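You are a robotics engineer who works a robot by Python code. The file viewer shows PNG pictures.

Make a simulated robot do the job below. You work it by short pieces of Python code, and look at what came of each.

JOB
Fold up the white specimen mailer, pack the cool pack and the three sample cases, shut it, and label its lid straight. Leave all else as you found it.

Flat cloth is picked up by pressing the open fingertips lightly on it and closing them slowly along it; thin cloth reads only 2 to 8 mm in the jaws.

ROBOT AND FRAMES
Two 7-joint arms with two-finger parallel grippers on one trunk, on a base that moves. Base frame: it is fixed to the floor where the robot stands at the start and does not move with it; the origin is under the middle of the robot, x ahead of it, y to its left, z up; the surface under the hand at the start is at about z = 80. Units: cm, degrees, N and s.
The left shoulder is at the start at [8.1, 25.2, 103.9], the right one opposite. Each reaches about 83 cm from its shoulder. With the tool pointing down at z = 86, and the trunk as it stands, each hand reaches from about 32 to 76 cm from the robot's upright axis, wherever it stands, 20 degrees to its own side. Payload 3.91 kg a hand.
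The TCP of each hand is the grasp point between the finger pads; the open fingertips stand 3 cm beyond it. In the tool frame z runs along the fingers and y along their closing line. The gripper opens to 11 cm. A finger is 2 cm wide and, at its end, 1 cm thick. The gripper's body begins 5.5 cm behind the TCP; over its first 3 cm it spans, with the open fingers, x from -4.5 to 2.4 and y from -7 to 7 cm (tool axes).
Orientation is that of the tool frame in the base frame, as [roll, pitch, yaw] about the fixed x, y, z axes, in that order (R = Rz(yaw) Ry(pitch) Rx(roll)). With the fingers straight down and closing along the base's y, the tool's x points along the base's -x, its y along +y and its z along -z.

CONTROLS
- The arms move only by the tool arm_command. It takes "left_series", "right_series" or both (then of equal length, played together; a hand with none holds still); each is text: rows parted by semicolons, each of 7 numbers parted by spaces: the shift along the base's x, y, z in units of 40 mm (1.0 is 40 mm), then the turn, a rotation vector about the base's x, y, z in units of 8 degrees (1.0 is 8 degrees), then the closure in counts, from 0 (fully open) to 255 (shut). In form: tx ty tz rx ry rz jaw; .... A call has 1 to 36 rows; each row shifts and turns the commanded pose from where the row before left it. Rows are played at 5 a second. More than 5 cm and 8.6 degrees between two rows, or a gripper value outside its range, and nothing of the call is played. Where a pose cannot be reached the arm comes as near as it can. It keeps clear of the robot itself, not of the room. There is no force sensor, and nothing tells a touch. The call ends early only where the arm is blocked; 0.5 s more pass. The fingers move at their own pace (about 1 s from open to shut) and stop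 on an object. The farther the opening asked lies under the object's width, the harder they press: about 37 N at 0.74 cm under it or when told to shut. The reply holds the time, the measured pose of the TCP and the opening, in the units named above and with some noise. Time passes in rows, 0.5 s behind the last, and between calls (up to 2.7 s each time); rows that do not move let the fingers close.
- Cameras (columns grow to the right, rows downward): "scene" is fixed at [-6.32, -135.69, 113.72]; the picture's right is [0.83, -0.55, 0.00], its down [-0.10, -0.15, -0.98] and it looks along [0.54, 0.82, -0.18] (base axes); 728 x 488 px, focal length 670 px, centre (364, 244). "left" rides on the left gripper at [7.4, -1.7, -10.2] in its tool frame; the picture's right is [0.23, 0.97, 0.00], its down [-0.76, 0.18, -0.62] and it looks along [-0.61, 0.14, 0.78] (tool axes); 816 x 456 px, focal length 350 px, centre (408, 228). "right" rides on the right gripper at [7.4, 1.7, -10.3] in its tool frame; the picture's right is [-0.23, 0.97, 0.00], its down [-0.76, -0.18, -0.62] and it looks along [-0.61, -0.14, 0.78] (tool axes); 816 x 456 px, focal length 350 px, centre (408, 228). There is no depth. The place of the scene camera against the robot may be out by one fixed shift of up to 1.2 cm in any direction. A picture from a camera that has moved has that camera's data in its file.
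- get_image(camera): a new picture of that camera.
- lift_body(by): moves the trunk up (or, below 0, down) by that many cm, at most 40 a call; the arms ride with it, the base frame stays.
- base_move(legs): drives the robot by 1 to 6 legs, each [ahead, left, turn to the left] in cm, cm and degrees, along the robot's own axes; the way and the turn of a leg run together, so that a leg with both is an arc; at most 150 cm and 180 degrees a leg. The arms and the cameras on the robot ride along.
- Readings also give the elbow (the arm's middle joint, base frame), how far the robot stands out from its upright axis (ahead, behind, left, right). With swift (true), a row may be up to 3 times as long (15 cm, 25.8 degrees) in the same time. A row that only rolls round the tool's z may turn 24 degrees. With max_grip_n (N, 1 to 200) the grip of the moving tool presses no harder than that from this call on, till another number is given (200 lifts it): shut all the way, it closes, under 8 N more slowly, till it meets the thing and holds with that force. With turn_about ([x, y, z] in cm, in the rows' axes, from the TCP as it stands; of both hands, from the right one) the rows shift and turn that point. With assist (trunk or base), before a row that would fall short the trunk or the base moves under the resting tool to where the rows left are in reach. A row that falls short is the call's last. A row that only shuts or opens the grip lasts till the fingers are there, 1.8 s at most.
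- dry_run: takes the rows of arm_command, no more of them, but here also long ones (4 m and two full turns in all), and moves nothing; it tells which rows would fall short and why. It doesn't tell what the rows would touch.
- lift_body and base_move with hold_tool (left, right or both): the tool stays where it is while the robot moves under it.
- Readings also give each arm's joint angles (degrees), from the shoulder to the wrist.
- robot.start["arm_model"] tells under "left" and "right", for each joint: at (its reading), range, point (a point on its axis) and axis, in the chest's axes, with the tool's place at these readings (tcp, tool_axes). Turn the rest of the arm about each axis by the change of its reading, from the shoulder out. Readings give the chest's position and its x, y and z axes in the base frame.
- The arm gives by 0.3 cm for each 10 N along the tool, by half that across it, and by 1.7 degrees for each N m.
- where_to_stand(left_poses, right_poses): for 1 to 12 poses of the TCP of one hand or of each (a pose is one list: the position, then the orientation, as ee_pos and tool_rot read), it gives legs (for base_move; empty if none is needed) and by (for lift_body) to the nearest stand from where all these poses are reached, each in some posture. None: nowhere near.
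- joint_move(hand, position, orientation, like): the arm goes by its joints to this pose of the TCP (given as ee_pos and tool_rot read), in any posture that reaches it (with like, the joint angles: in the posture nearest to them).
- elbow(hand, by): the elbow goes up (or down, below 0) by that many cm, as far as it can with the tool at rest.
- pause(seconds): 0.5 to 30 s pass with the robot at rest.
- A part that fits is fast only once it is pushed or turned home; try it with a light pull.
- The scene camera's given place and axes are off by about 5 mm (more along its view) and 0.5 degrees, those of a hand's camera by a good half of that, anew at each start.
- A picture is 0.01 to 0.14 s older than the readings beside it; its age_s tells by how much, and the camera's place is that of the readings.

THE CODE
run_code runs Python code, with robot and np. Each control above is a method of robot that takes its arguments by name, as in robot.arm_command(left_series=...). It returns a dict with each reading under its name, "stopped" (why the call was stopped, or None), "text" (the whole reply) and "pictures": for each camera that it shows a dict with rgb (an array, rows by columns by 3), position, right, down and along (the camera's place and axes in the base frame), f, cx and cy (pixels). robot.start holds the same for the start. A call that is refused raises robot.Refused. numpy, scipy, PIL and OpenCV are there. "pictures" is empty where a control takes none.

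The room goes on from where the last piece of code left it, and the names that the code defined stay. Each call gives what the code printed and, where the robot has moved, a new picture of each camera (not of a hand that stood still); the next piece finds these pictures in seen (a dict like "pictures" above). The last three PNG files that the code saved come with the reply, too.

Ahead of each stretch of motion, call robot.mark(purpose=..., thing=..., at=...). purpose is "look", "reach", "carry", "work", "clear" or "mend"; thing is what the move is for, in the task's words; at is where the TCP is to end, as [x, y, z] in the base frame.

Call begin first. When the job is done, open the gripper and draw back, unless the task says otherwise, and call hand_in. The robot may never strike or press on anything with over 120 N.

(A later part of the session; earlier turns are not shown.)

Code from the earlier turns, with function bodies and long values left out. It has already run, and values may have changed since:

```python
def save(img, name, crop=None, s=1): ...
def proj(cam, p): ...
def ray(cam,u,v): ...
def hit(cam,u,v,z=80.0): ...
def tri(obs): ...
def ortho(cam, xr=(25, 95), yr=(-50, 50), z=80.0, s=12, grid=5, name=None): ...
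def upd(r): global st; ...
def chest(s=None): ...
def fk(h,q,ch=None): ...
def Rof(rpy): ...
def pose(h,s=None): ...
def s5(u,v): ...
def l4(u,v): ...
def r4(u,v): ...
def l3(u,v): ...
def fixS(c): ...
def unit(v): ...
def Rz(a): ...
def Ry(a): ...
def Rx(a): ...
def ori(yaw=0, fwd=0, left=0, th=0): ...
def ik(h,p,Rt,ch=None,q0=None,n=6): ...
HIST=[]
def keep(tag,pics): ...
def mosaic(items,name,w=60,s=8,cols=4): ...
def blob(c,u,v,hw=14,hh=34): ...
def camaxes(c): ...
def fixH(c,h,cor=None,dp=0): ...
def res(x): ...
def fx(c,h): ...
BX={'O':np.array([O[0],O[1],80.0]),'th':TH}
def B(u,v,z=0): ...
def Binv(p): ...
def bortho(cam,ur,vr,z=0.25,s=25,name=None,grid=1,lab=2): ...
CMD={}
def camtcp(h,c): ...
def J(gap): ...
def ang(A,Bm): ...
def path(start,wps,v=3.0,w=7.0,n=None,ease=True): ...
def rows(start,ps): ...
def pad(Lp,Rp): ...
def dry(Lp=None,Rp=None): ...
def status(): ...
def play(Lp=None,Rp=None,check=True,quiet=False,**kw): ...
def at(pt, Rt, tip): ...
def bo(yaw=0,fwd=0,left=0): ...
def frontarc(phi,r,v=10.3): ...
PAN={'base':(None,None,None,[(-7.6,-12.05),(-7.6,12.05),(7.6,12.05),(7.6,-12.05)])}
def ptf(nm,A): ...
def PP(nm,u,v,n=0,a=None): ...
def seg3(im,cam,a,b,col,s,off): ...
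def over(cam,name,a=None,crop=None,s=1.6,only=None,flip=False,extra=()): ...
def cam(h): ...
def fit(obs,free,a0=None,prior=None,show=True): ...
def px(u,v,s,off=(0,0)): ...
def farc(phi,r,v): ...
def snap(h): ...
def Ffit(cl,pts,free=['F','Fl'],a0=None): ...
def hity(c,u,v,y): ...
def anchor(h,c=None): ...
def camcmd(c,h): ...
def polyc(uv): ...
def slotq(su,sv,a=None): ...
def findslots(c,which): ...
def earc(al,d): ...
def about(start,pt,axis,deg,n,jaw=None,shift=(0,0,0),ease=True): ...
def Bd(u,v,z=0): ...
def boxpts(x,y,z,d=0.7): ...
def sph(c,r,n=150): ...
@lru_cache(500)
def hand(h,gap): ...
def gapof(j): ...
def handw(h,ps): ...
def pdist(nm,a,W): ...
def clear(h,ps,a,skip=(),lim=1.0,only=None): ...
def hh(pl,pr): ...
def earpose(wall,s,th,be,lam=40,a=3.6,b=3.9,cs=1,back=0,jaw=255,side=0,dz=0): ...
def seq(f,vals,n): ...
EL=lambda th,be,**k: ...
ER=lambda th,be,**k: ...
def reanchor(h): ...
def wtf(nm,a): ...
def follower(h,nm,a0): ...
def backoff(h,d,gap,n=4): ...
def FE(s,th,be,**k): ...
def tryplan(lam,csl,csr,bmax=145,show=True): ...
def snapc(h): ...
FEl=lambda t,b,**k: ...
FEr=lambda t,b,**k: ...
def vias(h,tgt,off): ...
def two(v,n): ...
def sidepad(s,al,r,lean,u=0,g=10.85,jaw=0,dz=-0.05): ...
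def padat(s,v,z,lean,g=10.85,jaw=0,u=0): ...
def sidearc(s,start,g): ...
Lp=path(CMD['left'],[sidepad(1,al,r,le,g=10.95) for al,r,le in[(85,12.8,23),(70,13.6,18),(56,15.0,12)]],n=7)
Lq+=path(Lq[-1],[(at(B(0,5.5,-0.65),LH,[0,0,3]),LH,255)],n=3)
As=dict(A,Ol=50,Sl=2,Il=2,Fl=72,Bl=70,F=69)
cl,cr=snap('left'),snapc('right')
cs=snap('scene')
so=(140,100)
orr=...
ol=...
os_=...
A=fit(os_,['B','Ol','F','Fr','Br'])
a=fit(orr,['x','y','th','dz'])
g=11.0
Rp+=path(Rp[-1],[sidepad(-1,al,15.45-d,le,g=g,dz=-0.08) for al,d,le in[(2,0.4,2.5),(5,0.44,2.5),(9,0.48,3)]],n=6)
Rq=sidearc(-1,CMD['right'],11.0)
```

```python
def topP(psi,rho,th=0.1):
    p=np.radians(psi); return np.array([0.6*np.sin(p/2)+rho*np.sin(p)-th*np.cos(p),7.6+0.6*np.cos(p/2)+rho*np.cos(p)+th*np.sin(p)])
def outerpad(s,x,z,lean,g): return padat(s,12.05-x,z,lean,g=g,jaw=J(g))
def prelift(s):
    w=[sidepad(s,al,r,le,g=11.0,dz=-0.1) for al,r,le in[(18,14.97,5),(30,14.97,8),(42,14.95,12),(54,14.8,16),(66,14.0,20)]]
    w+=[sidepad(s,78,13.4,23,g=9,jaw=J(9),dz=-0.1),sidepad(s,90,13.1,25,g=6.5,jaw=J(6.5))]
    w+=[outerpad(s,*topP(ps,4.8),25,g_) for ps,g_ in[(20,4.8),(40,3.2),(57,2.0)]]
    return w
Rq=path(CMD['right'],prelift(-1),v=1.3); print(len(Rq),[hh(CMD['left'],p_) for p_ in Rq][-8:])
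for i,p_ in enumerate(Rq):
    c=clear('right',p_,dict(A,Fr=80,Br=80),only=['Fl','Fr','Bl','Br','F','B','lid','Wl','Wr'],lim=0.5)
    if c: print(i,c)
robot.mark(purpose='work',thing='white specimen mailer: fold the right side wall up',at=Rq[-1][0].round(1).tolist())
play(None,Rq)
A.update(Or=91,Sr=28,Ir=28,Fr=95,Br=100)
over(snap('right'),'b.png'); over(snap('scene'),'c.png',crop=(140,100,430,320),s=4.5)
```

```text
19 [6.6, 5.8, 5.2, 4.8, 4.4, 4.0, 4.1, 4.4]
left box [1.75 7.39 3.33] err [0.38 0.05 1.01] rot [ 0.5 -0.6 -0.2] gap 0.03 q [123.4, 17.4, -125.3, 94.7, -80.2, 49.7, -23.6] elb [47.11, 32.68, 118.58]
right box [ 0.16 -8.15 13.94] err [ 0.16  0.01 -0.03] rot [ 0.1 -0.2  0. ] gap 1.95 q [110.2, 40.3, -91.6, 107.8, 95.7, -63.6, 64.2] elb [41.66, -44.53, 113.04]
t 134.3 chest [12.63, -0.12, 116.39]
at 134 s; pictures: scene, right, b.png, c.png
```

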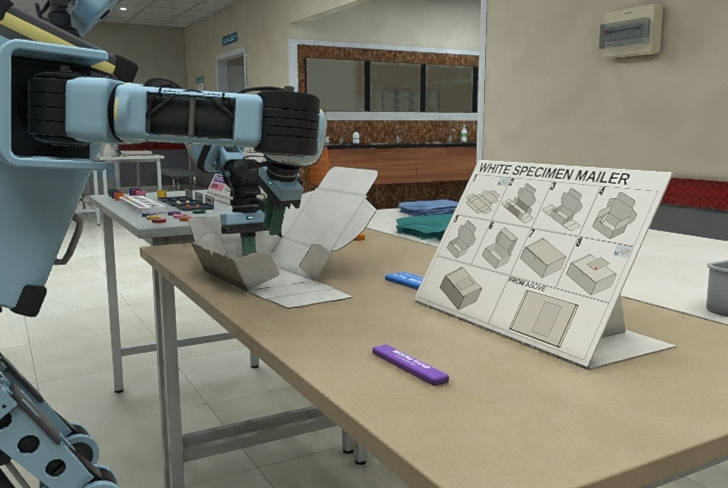

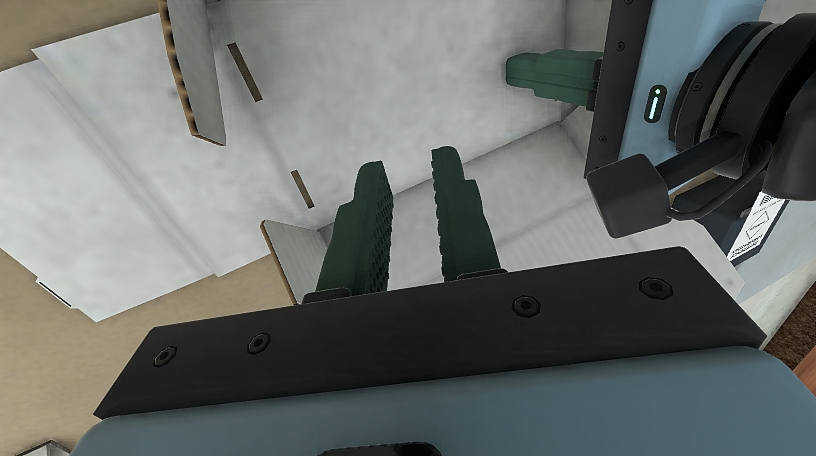

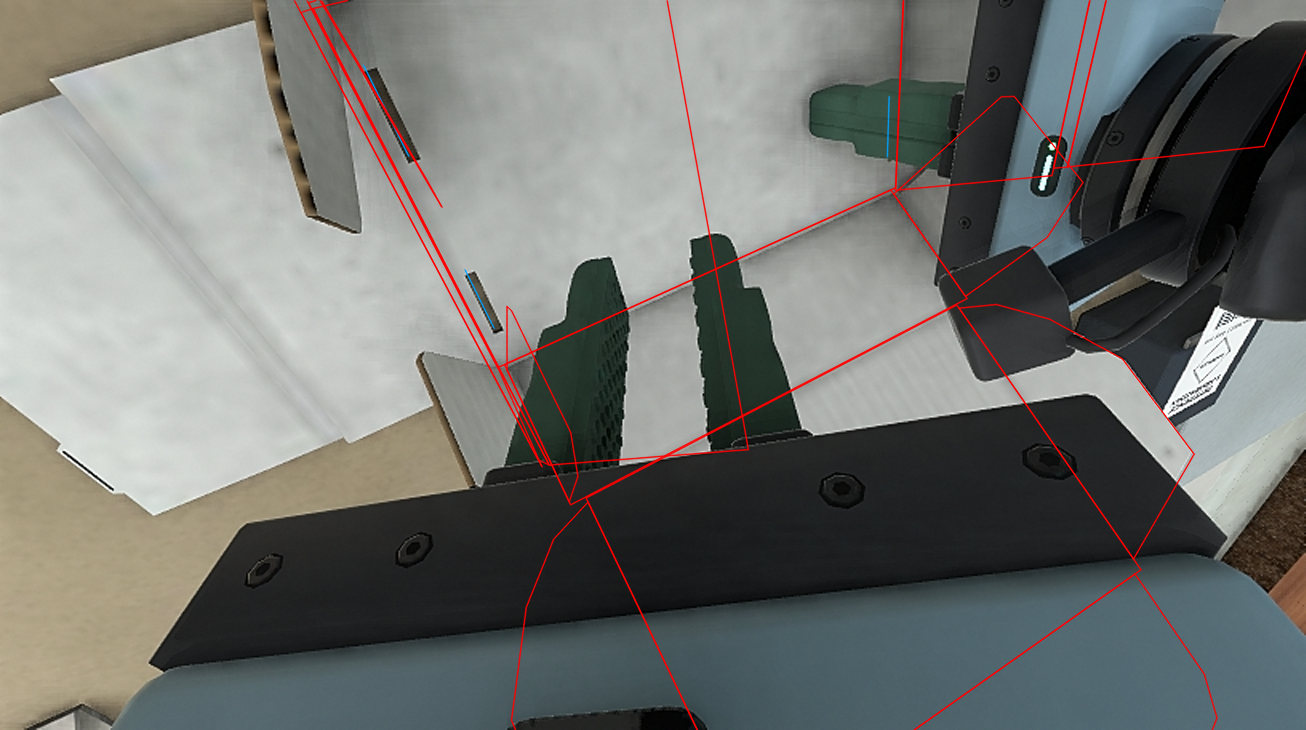

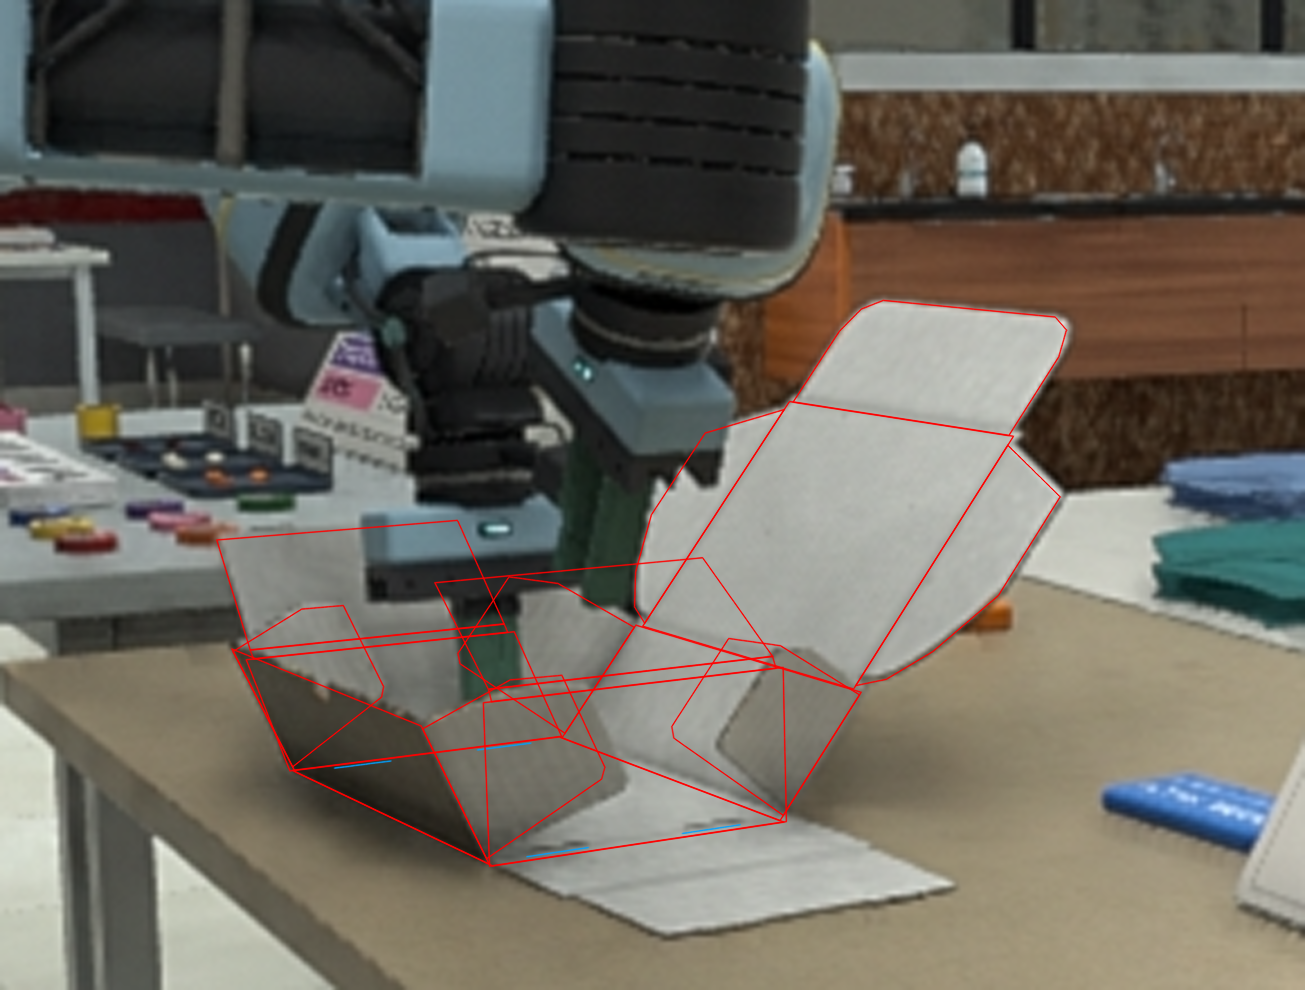

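```python
A.update(Or=0,Sr=0,Ir=0,Fr=70,Br=69.5)
sl9=[p for t,p,_ in HIST if t=='sl9'][0]
keep('rfail',seen)
print([t for t,_,_ in HIST])
cr=snapc('right')
mosaic([(sl9['left'],535,197),(sl9['left'],530,205)],'a.png',w=60,s=10,cols=2)
orr=[(cr,'Or',(-7.75,-19.55),px(51,79,1.6)),(cr,'Ir',(7.05,-27.5),px(154,514,1.6)),(cr,'Or',(7.75,-19.55),px(347,443,1.6))]+findslots(cr,[(1,-1),(-1,-1)])
a=fit(orr,['x','y','th','dz','Or','Ir'])
over(cr,'b.png',a)
```

```text
['start', 'up', 'near', 'f50', 'f95', 'f70', 'f78', 'ffree', 'adv', 'b82', 'bfree', 'b80', 'b126', 'bears', 'fpinch', 'fears', 'sidefail', 'sl9', 'sl97', 'swap', 'rfail']
(1, -1) shift [-0.5  0.2] area 266 245
(-1, -1) shift [-1.2 -0.6] area 531 470
{'x': 55.71, 'y': -1.16, 'th': 0.69, 'dz': 0.06, 'Or': -0.01, 'Ir': -1.48} res [-0.1  0.  -0.6 -0.2  1.1 -0.1 -0.1 -0.1 -0.1  0.3]
at 134 s; pictures: a.png, b.png
```

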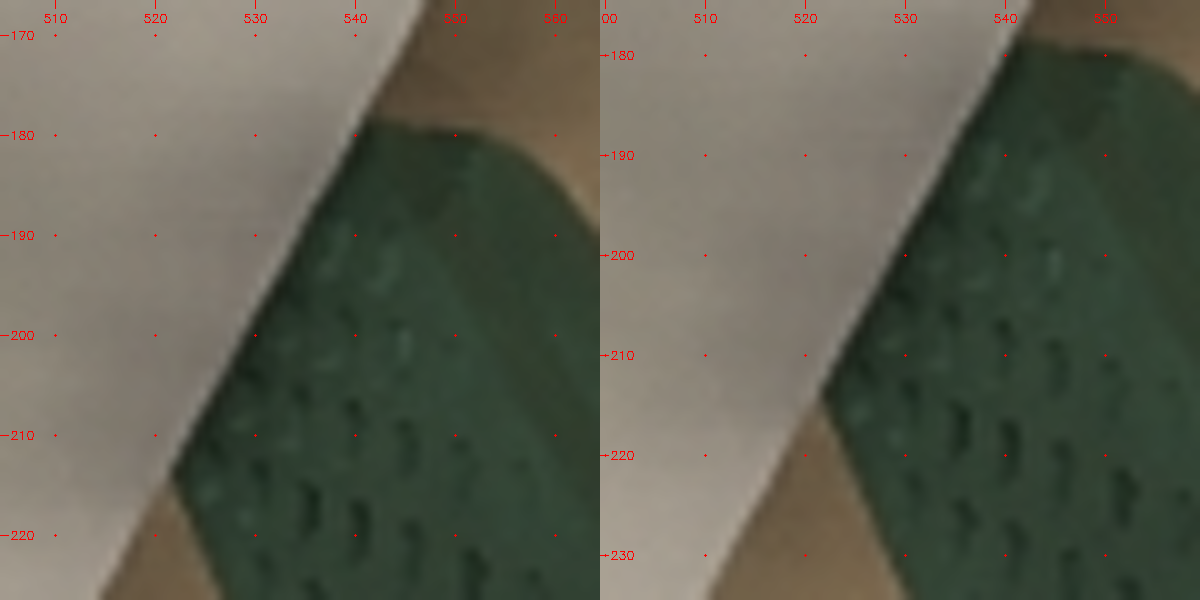

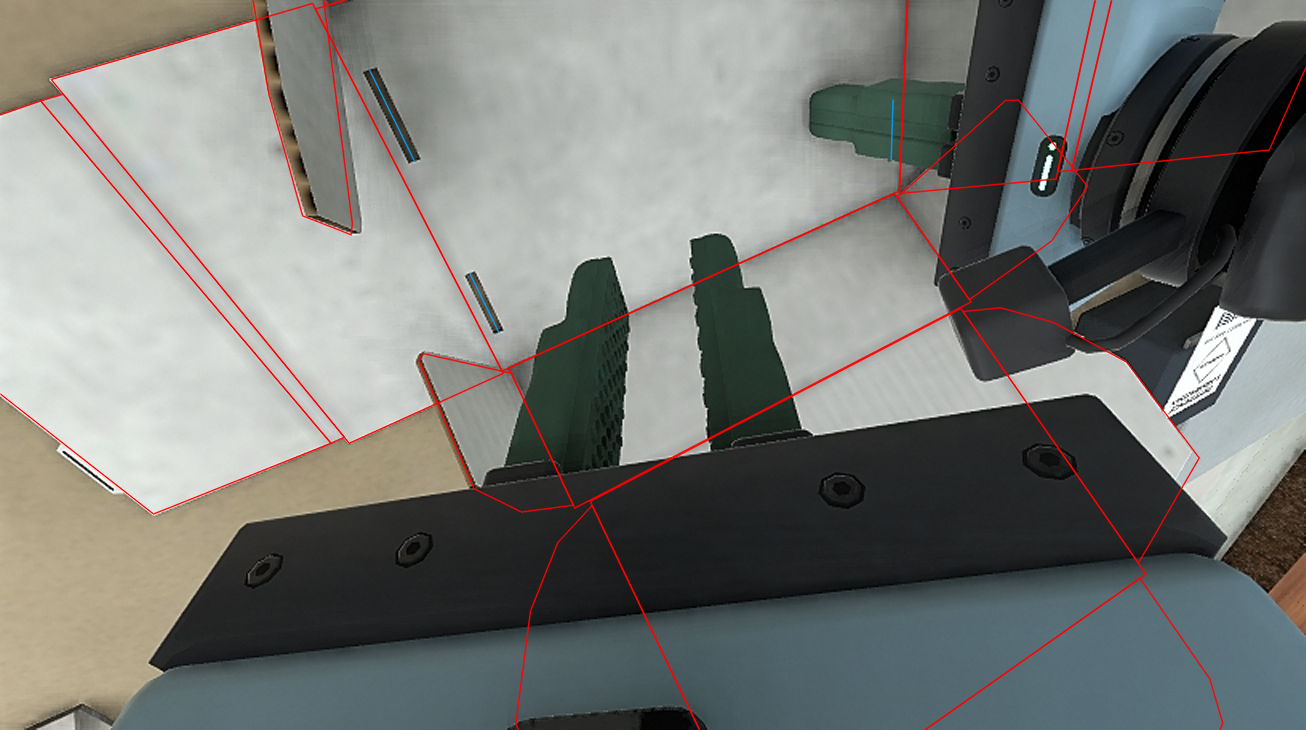

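```python
BX['O']=np.array([55.74,-1.14,80.0]); BX['th']=0.64; g=10.9
def innerarc(s,ps,d,le=2.0): 
    p=np.radians(ps); return padat(s,20.15+(7.35-d)*np.cos(p),-0.06+(7.35-d)*np.sin(p),le,g)
Rp=path(CMD['right'],[(B(0,-16,14.2),bo(0,0,13),90),padat(-1,28.0,8,2.5,g),padat(-1,28.5,2.2,2.2,g),padat(-1,28.15,-0.22,2.2,g)],n=12)
Rp+=path(Rp[-1],[padat(-1,27.1,-0.22,2.2,g)],n=3); Rp+=[Rp[-1]]
Rp+=path(Rp[-1],[innerarc(-1,ps,0.42,2.2) for ps in(4,12,21,30,40,50,60,70)],v=0.7)
RV=bo(0,0,0)
Rp2=path(Rp[-1],[padat(-1,22.2,4.9,1,g),(at(B(0,-20.1,3.9),RV,[0,0,3]),RV,J(4.0))],v=1.0,w=4.5); Rp2+=[[Rp2[-1][0],RV,255]]
for i,p_ in enumerate(Rp+Rp2):
    c=clear('right',p_,A,only=['Fl','Fr','Bl','Br','F','B','lid','Wl','Wr'],skip=[('f','table')],lim=0.6)
    if c: print(i,c)
print(len(Rp),len(Rp2))
robot.mark(purpose='mend',thing='white specimen mailer: lift the right inner wall and pinch it',at=Rp2[-1][0].round(1).tolist())
play(None,Rp+Rp2[:2])
A.update(Or=0,Sr=10,Ir=62)
over(snap('right'),'b.png'); over(snap('scene'),'c.png',crop=(140,100,430,320),s=4.5)
```

```text
30 8
left box [1.76 7.41 3.33] err [0.36 0.05 1.01] rot [ 0.4 -0.8 -0.2] gap 0.03 q [123.0, 17.3, -125.5, 94.3, -80.4, 49.5, -23.7] elb [47.06, 32.87, 118.69]
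right box [  0.2  -17.46   9.55] err [ 0.21 -0.65  1.28] rot [-3.9 -0.2 -0.3] gap 10.98 q [113.5, 39.5, -101.1, 106.1, 84.5, -81.2, 66.9] elb [41.88, -44.52, 114.55]
t 141.2 chest [12.28, -0.07, 116.55]
at 141 s; pictures: scene, right, b.png, c.png
```

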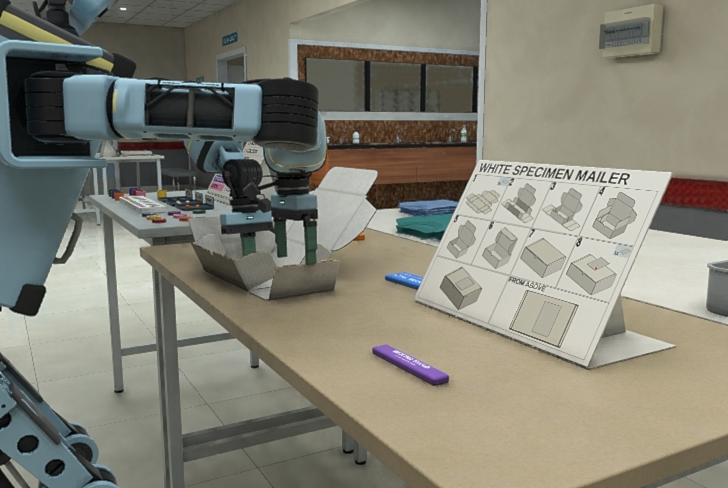

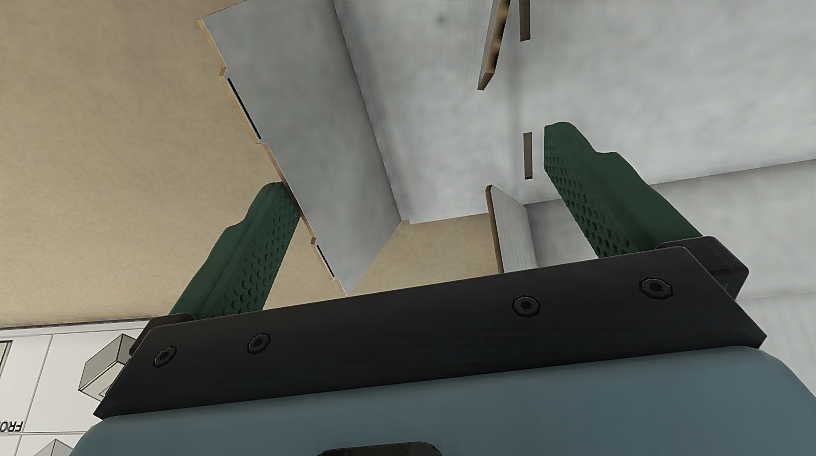

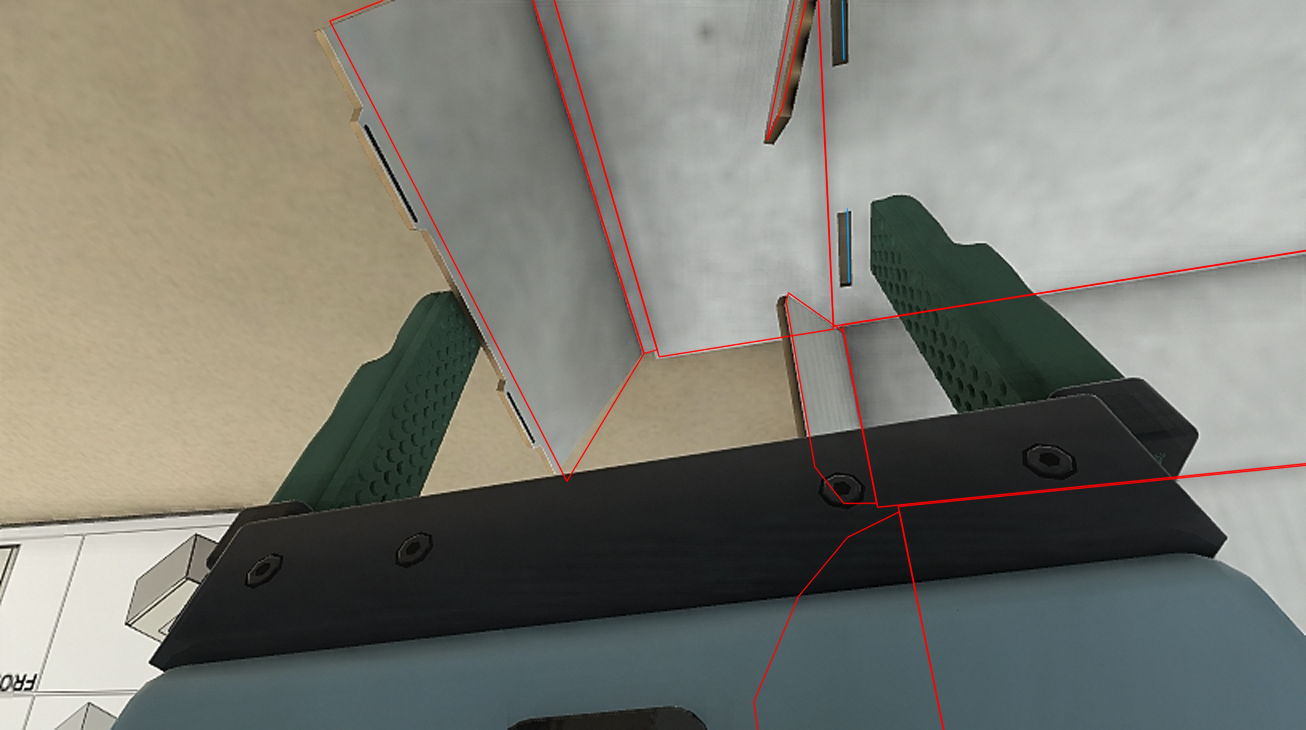

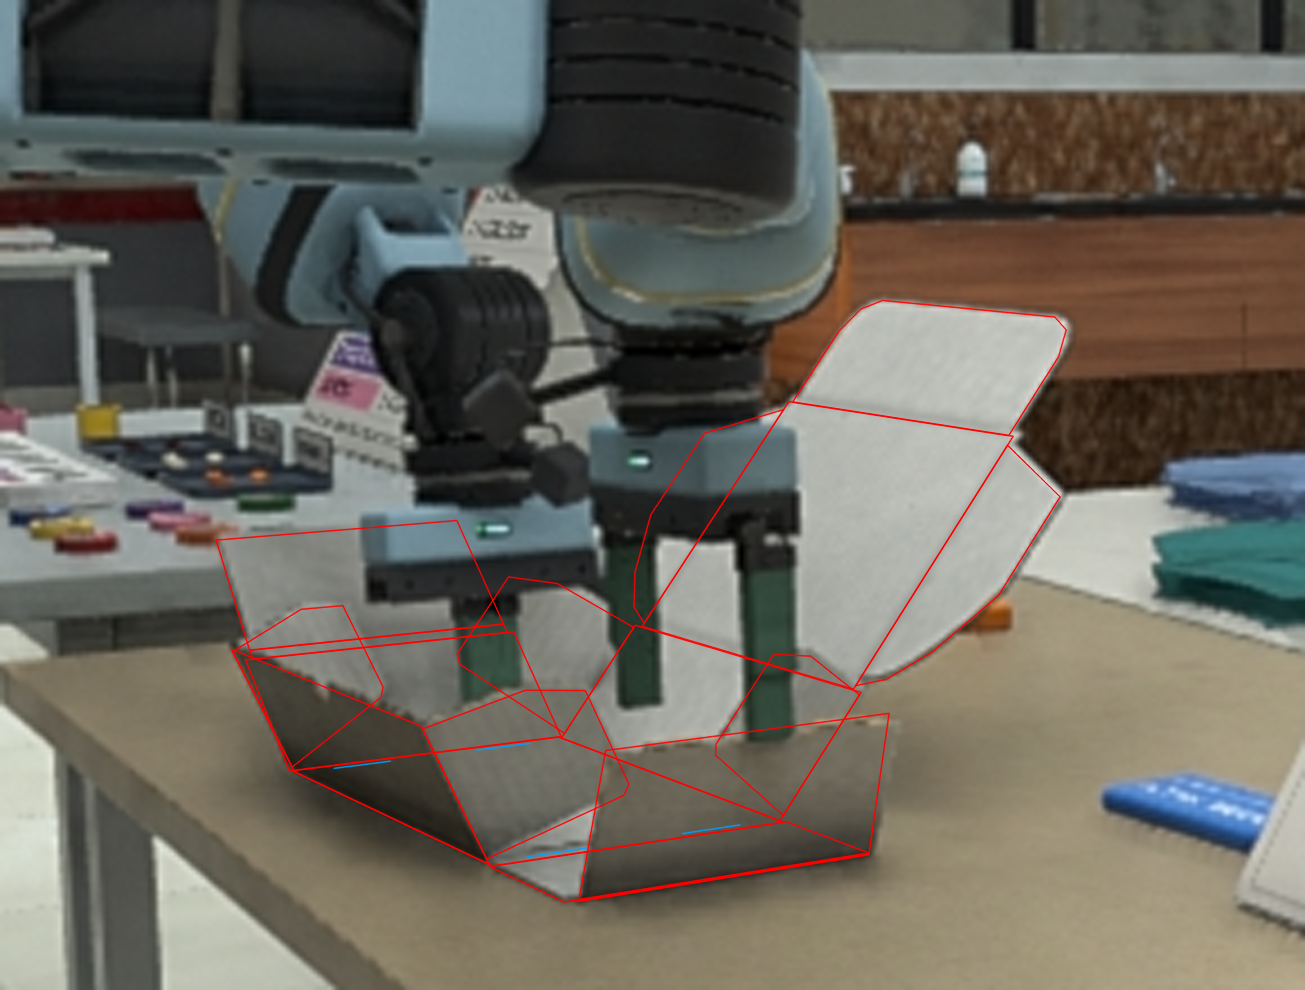

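```python
Rp=path(CMD['right'],[innerarc(-1,68,0.25,2.2)],n=2)
Rp+=path(Rp[-1],[innerarc(-1,55,0.2),padat(-1,26.3,5.3,2,g),padat(-1,27.5,4.2,2,g),padat(-1,27.5,2.1,2,g)],v=1.2)
robot.mark(purpose='mend',thing='white specimen mailer: take the right inner wall lower on the pad',at=Rp[-1][0].round(1).tolist())
play(None,Rp)
A.update(Or=0,Sr=3,Ir=30)
over(snap('right'),'b.png'); over(snap('scene'),'c.png',crop=(140,100,430,320),s=4.5)
```

```text
left box [1.78 7.41 3.33] err [0.38 0.05 1.01] rot [ 0.3 -0.5 -0.1] gap 0.03 q [123.1, 17.3, -125.4, 94.5, -80.2, 49.6, -23.7] elb [47.07, 32.76, 118.63]
right box [  0.32 -22.14   5.34] err [0.32 0.02 0.05] rot [-0.2  0.1  0.1] gap 10.97 q [109.2, 47.7, -102.6, 105.7, 82.8, -73.4, 58.2] elb [38.92, -48.11, 112.62]
t 143.5 chest [12.63, -0.01, 116.5]
at 144 s; pictures: scene, right, b.png, c.png
```

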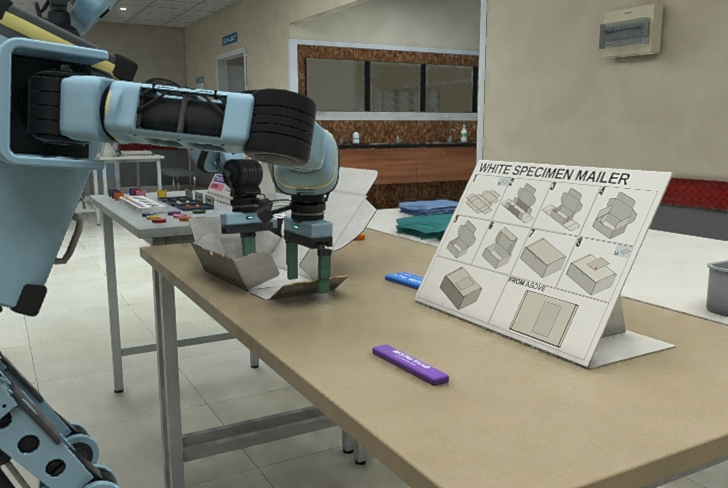

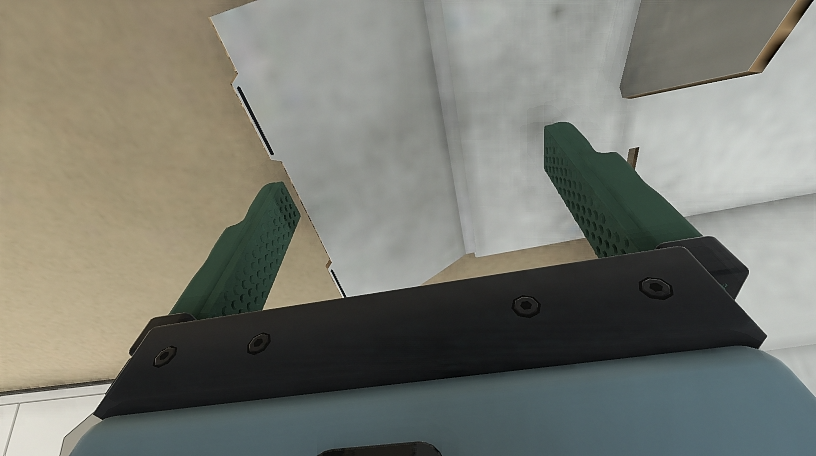

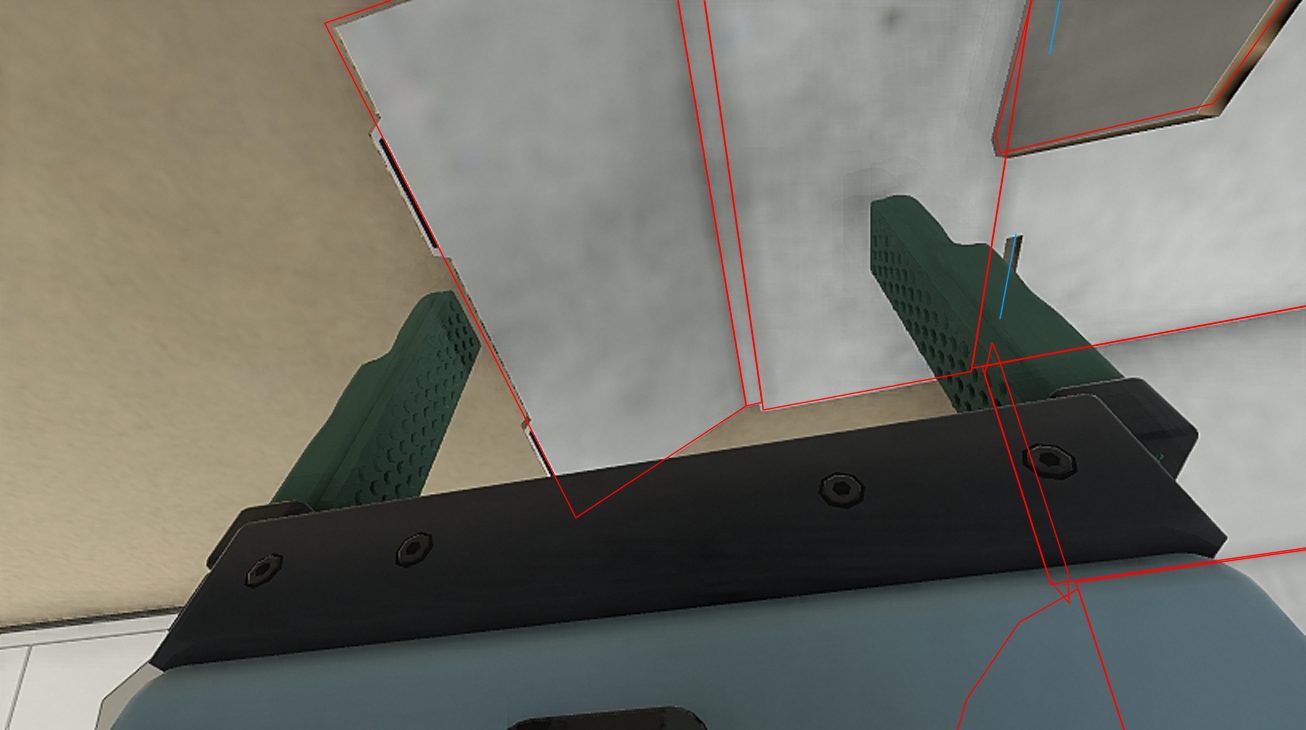

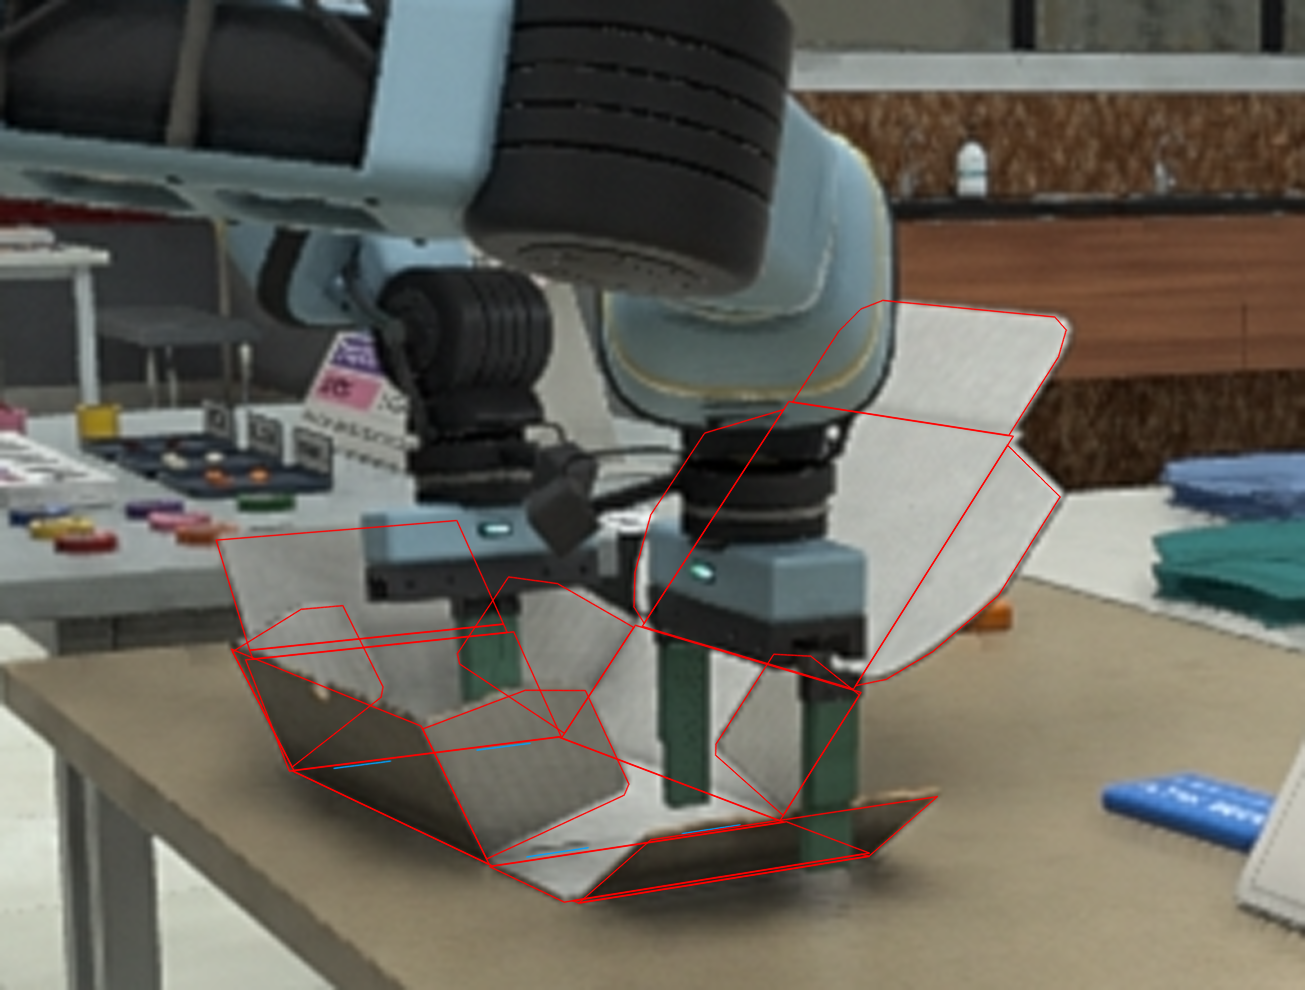

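```python
print(PAN)
cs=fx(robot.get_image(camera='scene')['pictures']['scene'],'scene')
over(cs,'s.png',crop=(140,100,430,320),s=4.0)
cl=snap('left'); cr=snap('right')
over(cl,'l.png',s=1.4); over(cr,'r.png',s=1.4)
```

```text
{'base': (None, None, None, [(-7.6, -12.05), (-7.6, 12.05), (7.6, 12.05), (7.6, -12.05)]), 'F': ('base', (-7.6, 0), (0, 1), [(-7.6, -11.7), (-7.6, 11.7), (-15.0, 11.7), (-15.0, -11.7)]), 'Fl': ('F', (0, 11.7), (1, 0), [(-7.9, 11.7), (-7.9, 18.5), (-8.3, 18.9), (-13.3, 18.9), (-14.5, 16.5), (-14.85, 11.7)]), 'Fr': ('F', (0, -11.7), (-1, 0), [(-7.9, -11.7), (-7.9, -18.5), (-8.3, -18.9), (-13.3, -18.9), (-14.5, -16.5), (-14.85, -11.7)]), 'B': ('base', (7.6, 0), (0, -1), [(7.6, -11.7), (7.6, 11.7), (15.0, 11.7), (15.0, -11.7)]), 'Bl': ('B', (0, 11.7), (1, 0), [(7.9, 11.7), (7.9, 18.5), (8.3, 18.9), (13.3, 18.9), (14.5, 16.5), (14.85, 11.7)]), 'Br': ('B', (0, -11.7), (-1, 0), [(7.9, -11.7), (7.9, -18.5), (8.3, -18.9), (13.3, -18.9), (14.5, -16.5), (14.85, -11.7)]), 'lid': ('B', (15.05, 0), (0, -1), [(15.05, -10.95), (15.05, 10.95), (30.15, 10.95), (30.15, -10.95)]), 'T': ('lid', (30.15, 0), (0, -1), [(30.15, -10.55), (35, -10.55), (36.6, -9.8), (37.3, -8.2), (37.3, 8.2), (36.6, 9.8), (35, 10.55), (30.15, 10.55)]), 'Wl': ('lid', (0, 10.95), (1, 0), [(15.25, 10.95), (16, 13), (18, 15.2), (21.6, 17.45), (27.3, 17.45), (29.6, 10.95)]), 'Ol': ('base', (0, 12.05), (1, 0), [(-7.75, 12.05), (-7.75, 19.55), (7.75, 19.55), (7.75, 12.05)]), 'Sl': ('Ol', (0, 19.55), (1, 0), [(-7.35, 19.55), (-7.35, 20.15), (7.35, 20.15), (7.35, 19.55)]), 'Il': ('Sl', (0, 20.15), (1, 0), [(-7.35, 20.15), (-7.05, 27.5), (7.05, 27.5), (7.35, 20.15)]), 'Wr': ('lid', (0, -10.95), (-1, 0), [(15.25, -10.95), (16, -13), (18, -15.2), (21.6, -17.45), (27.3, -17.45), (29.6, -10.95)]), 'Or':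 ('base', (0, -12.05), (-1, 0), [(-7.75, -12.05), (-7.75, -19.55), (7.75, -19.55), (7.75, -12.05)]), 'Sr': ('Or', (0, -19.55), (-1, 0), [(-7.35, -19.55), (-7.35, -20.15), (7.35, -20.15), (7.35, -19.55)]), 'Ir': ('Sr', (0, -20.15), (-1, 0), [(-7.35, -20.15), (-7.05, -27.5), (7.05, -27.5), (7.35, -20.15)])}
at 144 s; pictures: s.png, l.png, r.png
```

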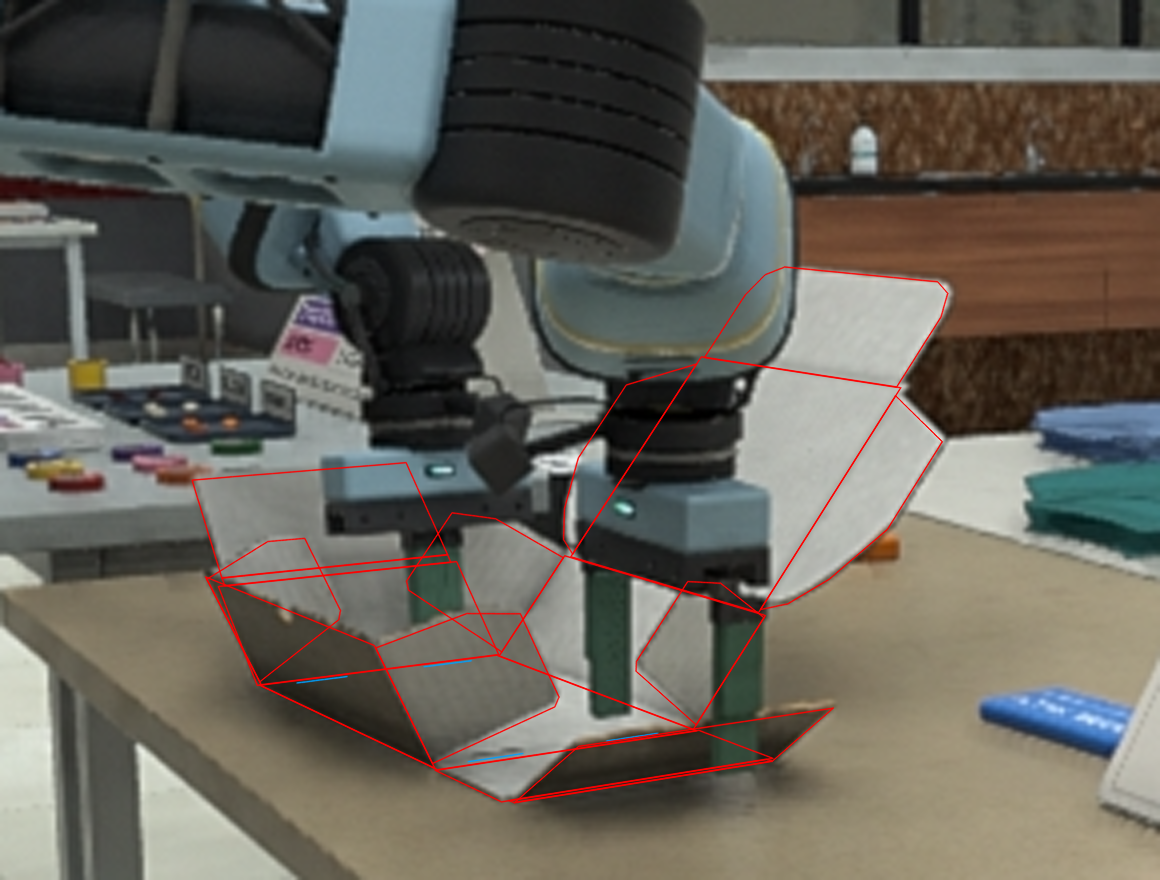

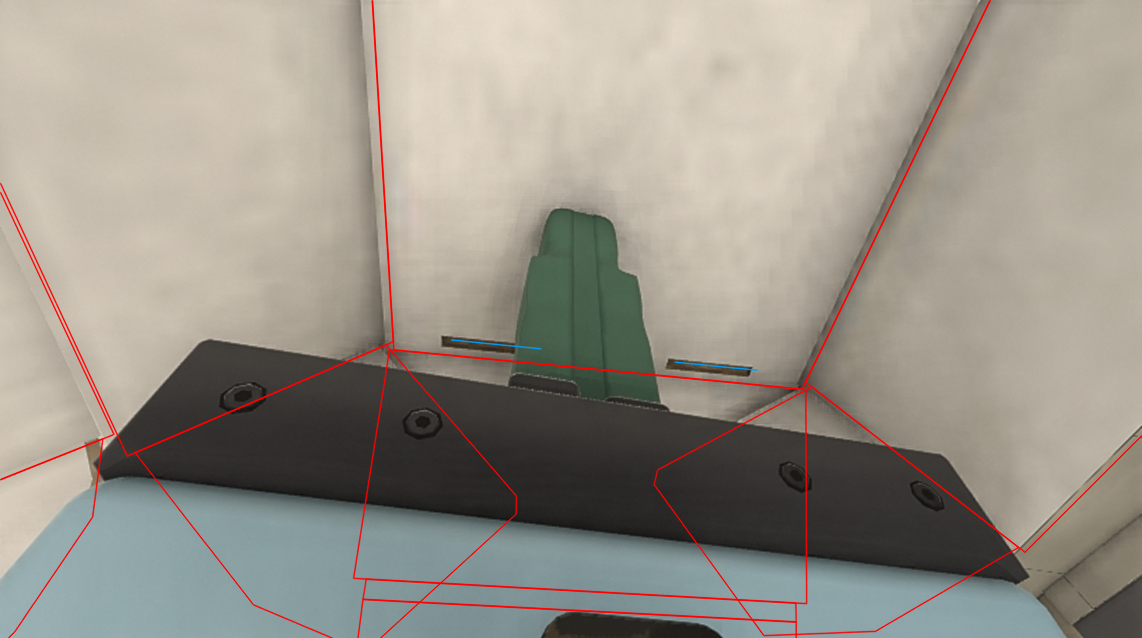

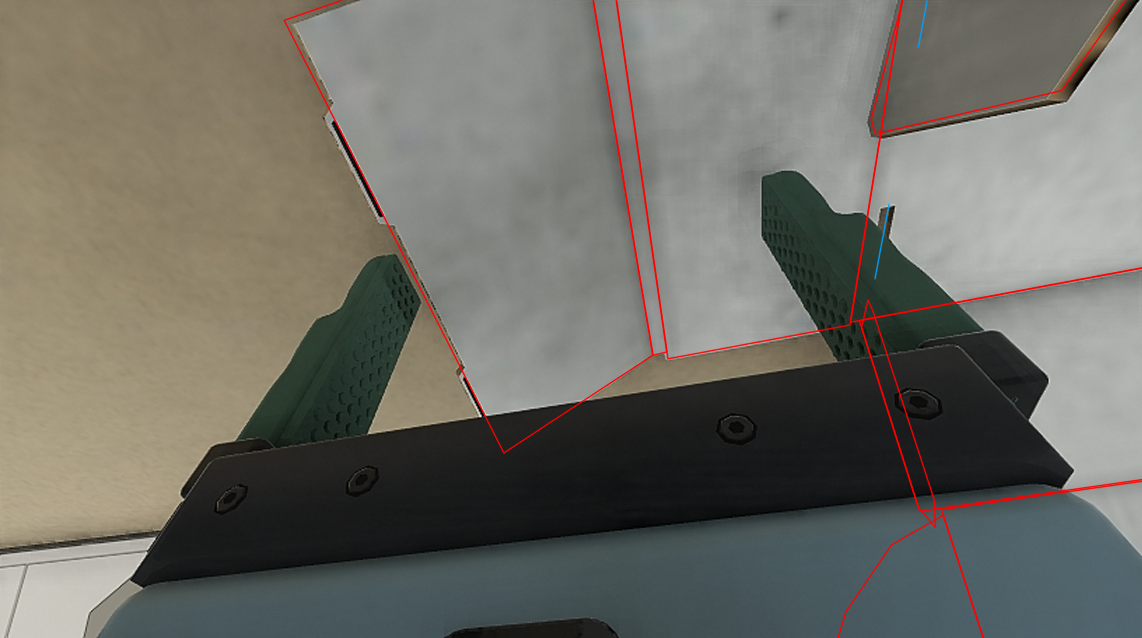

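```python
def f(ps,vi):
    p=np.radians(ps); vo=20.25+7.35*np.cos(p); z=min(7.35*np.sin(p)+0.15-2.0,4.75)
    g=max(vo-vi,0.3); le=np.interp(ps,[30,90],[2,0])
    return padat(-1,vo,z,le,g=g,jaw=J(g))
W=[f(31,16.3),f(37,16.3),f(44,16.3),f(51,16.4),f(58,16.6),f(65,16.9),f(72,17.4),f(79,18.1),f(85,18.9),f(88,19.5)]
Rt=bo(0,0,0); pin=[at(B(0,-20.15,4.75),Rt,[0,0,3]),Rt,255]
W+=[pin,pin,pin]
for w,ps in zip(W,[31,37,44,51,58,65,72,79,85,88,90]):
    print(Binv(w[0]).round(2),round(w[2]),clear('right',w,dict(A,Ir=ps-3),skip=('Ir',),lim=0.8),hh(CMD['left'],w))
robot.mark(purpose='work',thing='mailer right inner wall',at=[float(x) for x in pin[0]])
play(None,W)
A['Ir']=87
cr=snap('right'); over(cr,'r.png',s=1.4)
cs=fx(robot.get_image(camera='scene')['pictures']['scene'],'scene'); over(cs,'s.png',crop=(140,100,430,320),s=4.0)
```

```text
[ -0.   -21.53   5.11] 17 [] 13.8
[  0.   -21.3    5.72] 27 [] 13.8
[ -0.   -21.     6.38] 41 [] 13.7
[  0.   -20.71   6.96] 59 [] 13.7
[ -0.   -20.43   7.45] 80 [] 13.9
[  0.   -20.17   7.8 ] 105 [] 13.6
[ -0.   -19.99   7.78] 136 [] 13.4
[ -0.   -19.9    7.76] 173 [] 13.2
[  0.   -19.9    7.75] 209 [] 13.2
[ -0.   -20.01   7.75] 232 [] 13.3
[ -0.   -20.15   7.75] 255 [] 13.4
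left box [1.79 7.41 3.33] err [0.39 0.05 1.01] rot [ 0.3 -0.4 -0.1] gap 0.03 q [123.1, 17.3, -125.4, 94.5, -80.2, 49.7, -23.7] elb [47.07, 32.76, 118.63]
right box [  0.22 -20.22   7.64] err [ 0.22 -0.07 -0.11] rot [-0.   0.1 -0.2] gap 0.2 q [111.2, 44.7, -101.1, 106.7, 83.7, -77.9, 62.3] elb [39.94, -46.54, 113.41]
t 146.2 chest [12.64, -0.03, 116.5]
at 146 s; pictures: scene, right, r.png, s.png
```

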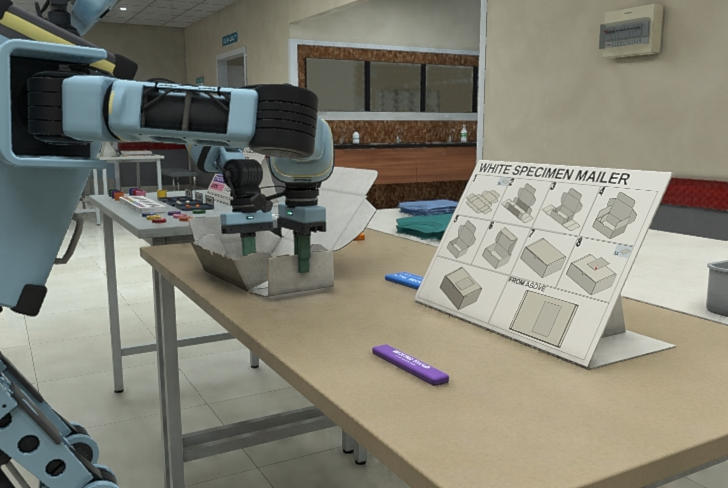

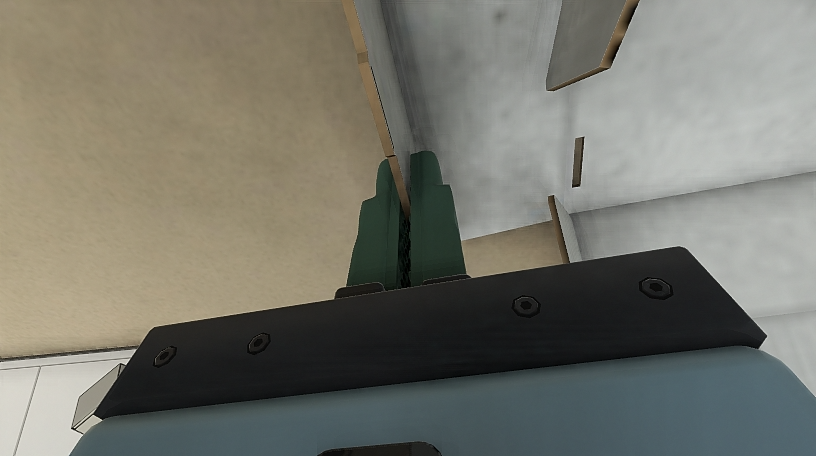

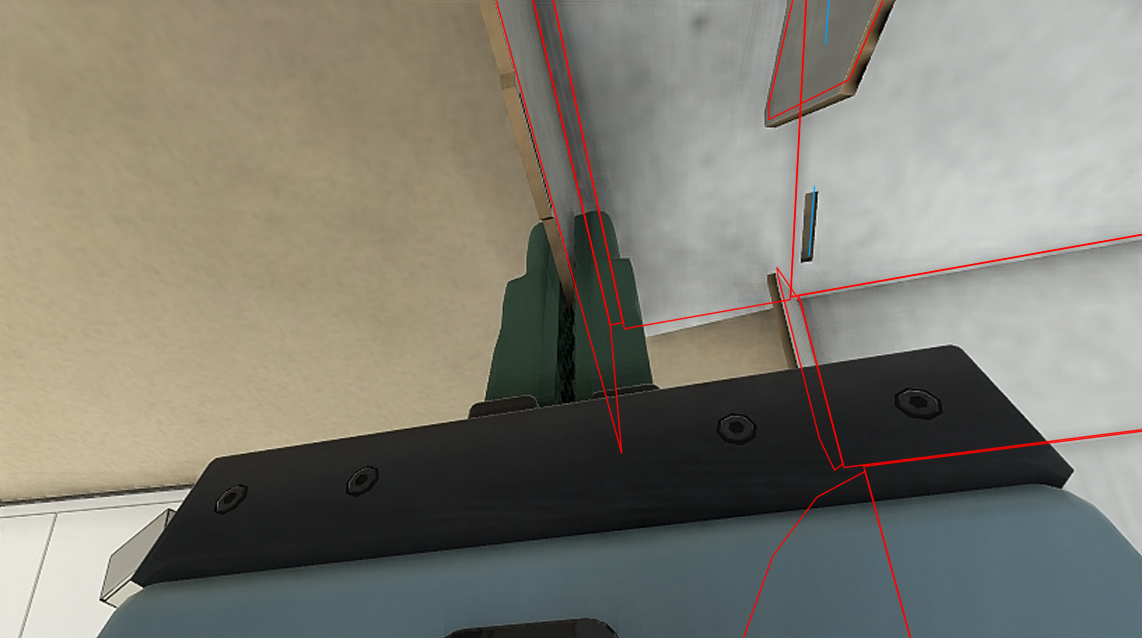

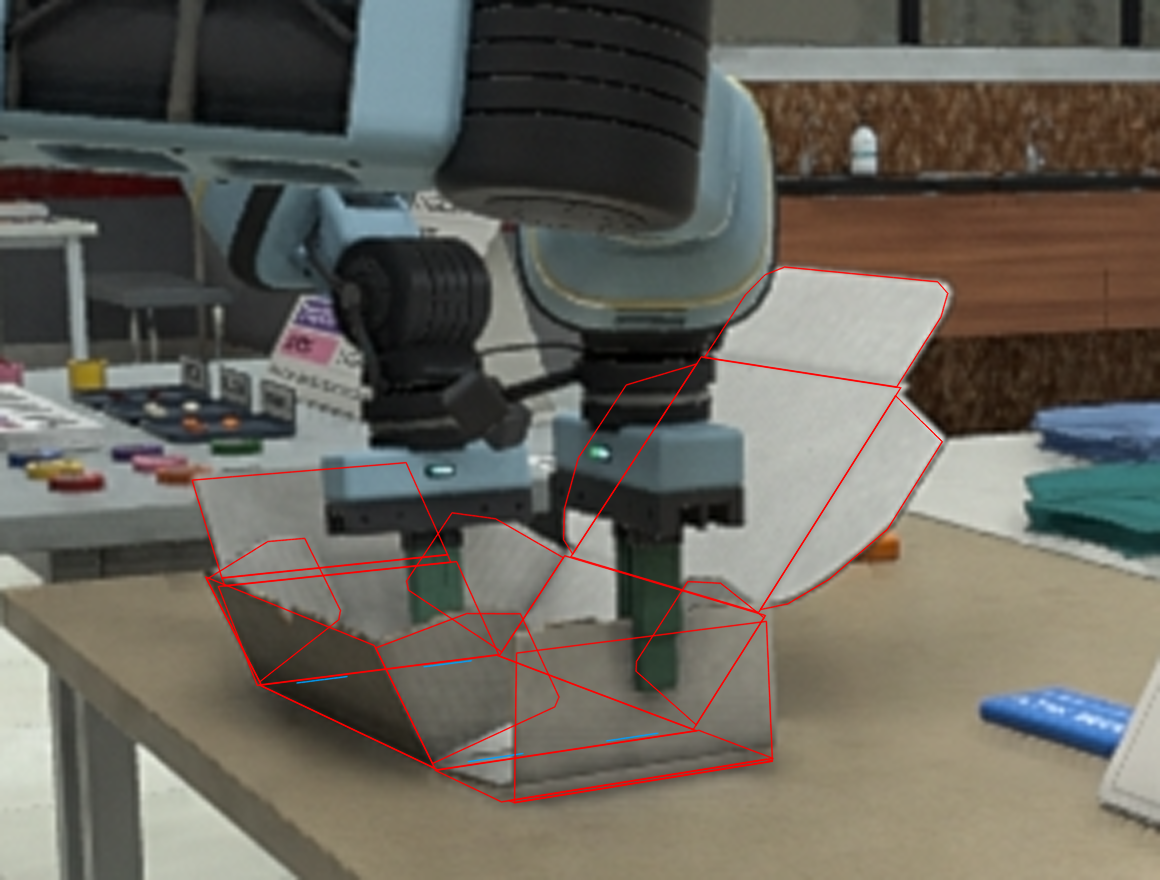

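```python
ims=[robot.get_image(camera='scene')['pictures']['scene']['rgb'].astype(float) for i in range(6)]
cs2=dict(cs); cs2['rgb']=np.mean(ims,0)
save(cs2,'a.png',crop=(240,240,345,305),s=11)
a2=dict(A,Sr=70,Ir=18)
over(cs2,'b.png',a2,crop=(240,240,345,305),s=11,only=['Or','Sr','Ir'])
over(cr,'r.png',a2,crop=(300,0,640,300),s=3,only=['Or','Sr','Ir','base'])
```

```text
at 146 s; pictures: a.png, b.png, r.png
```

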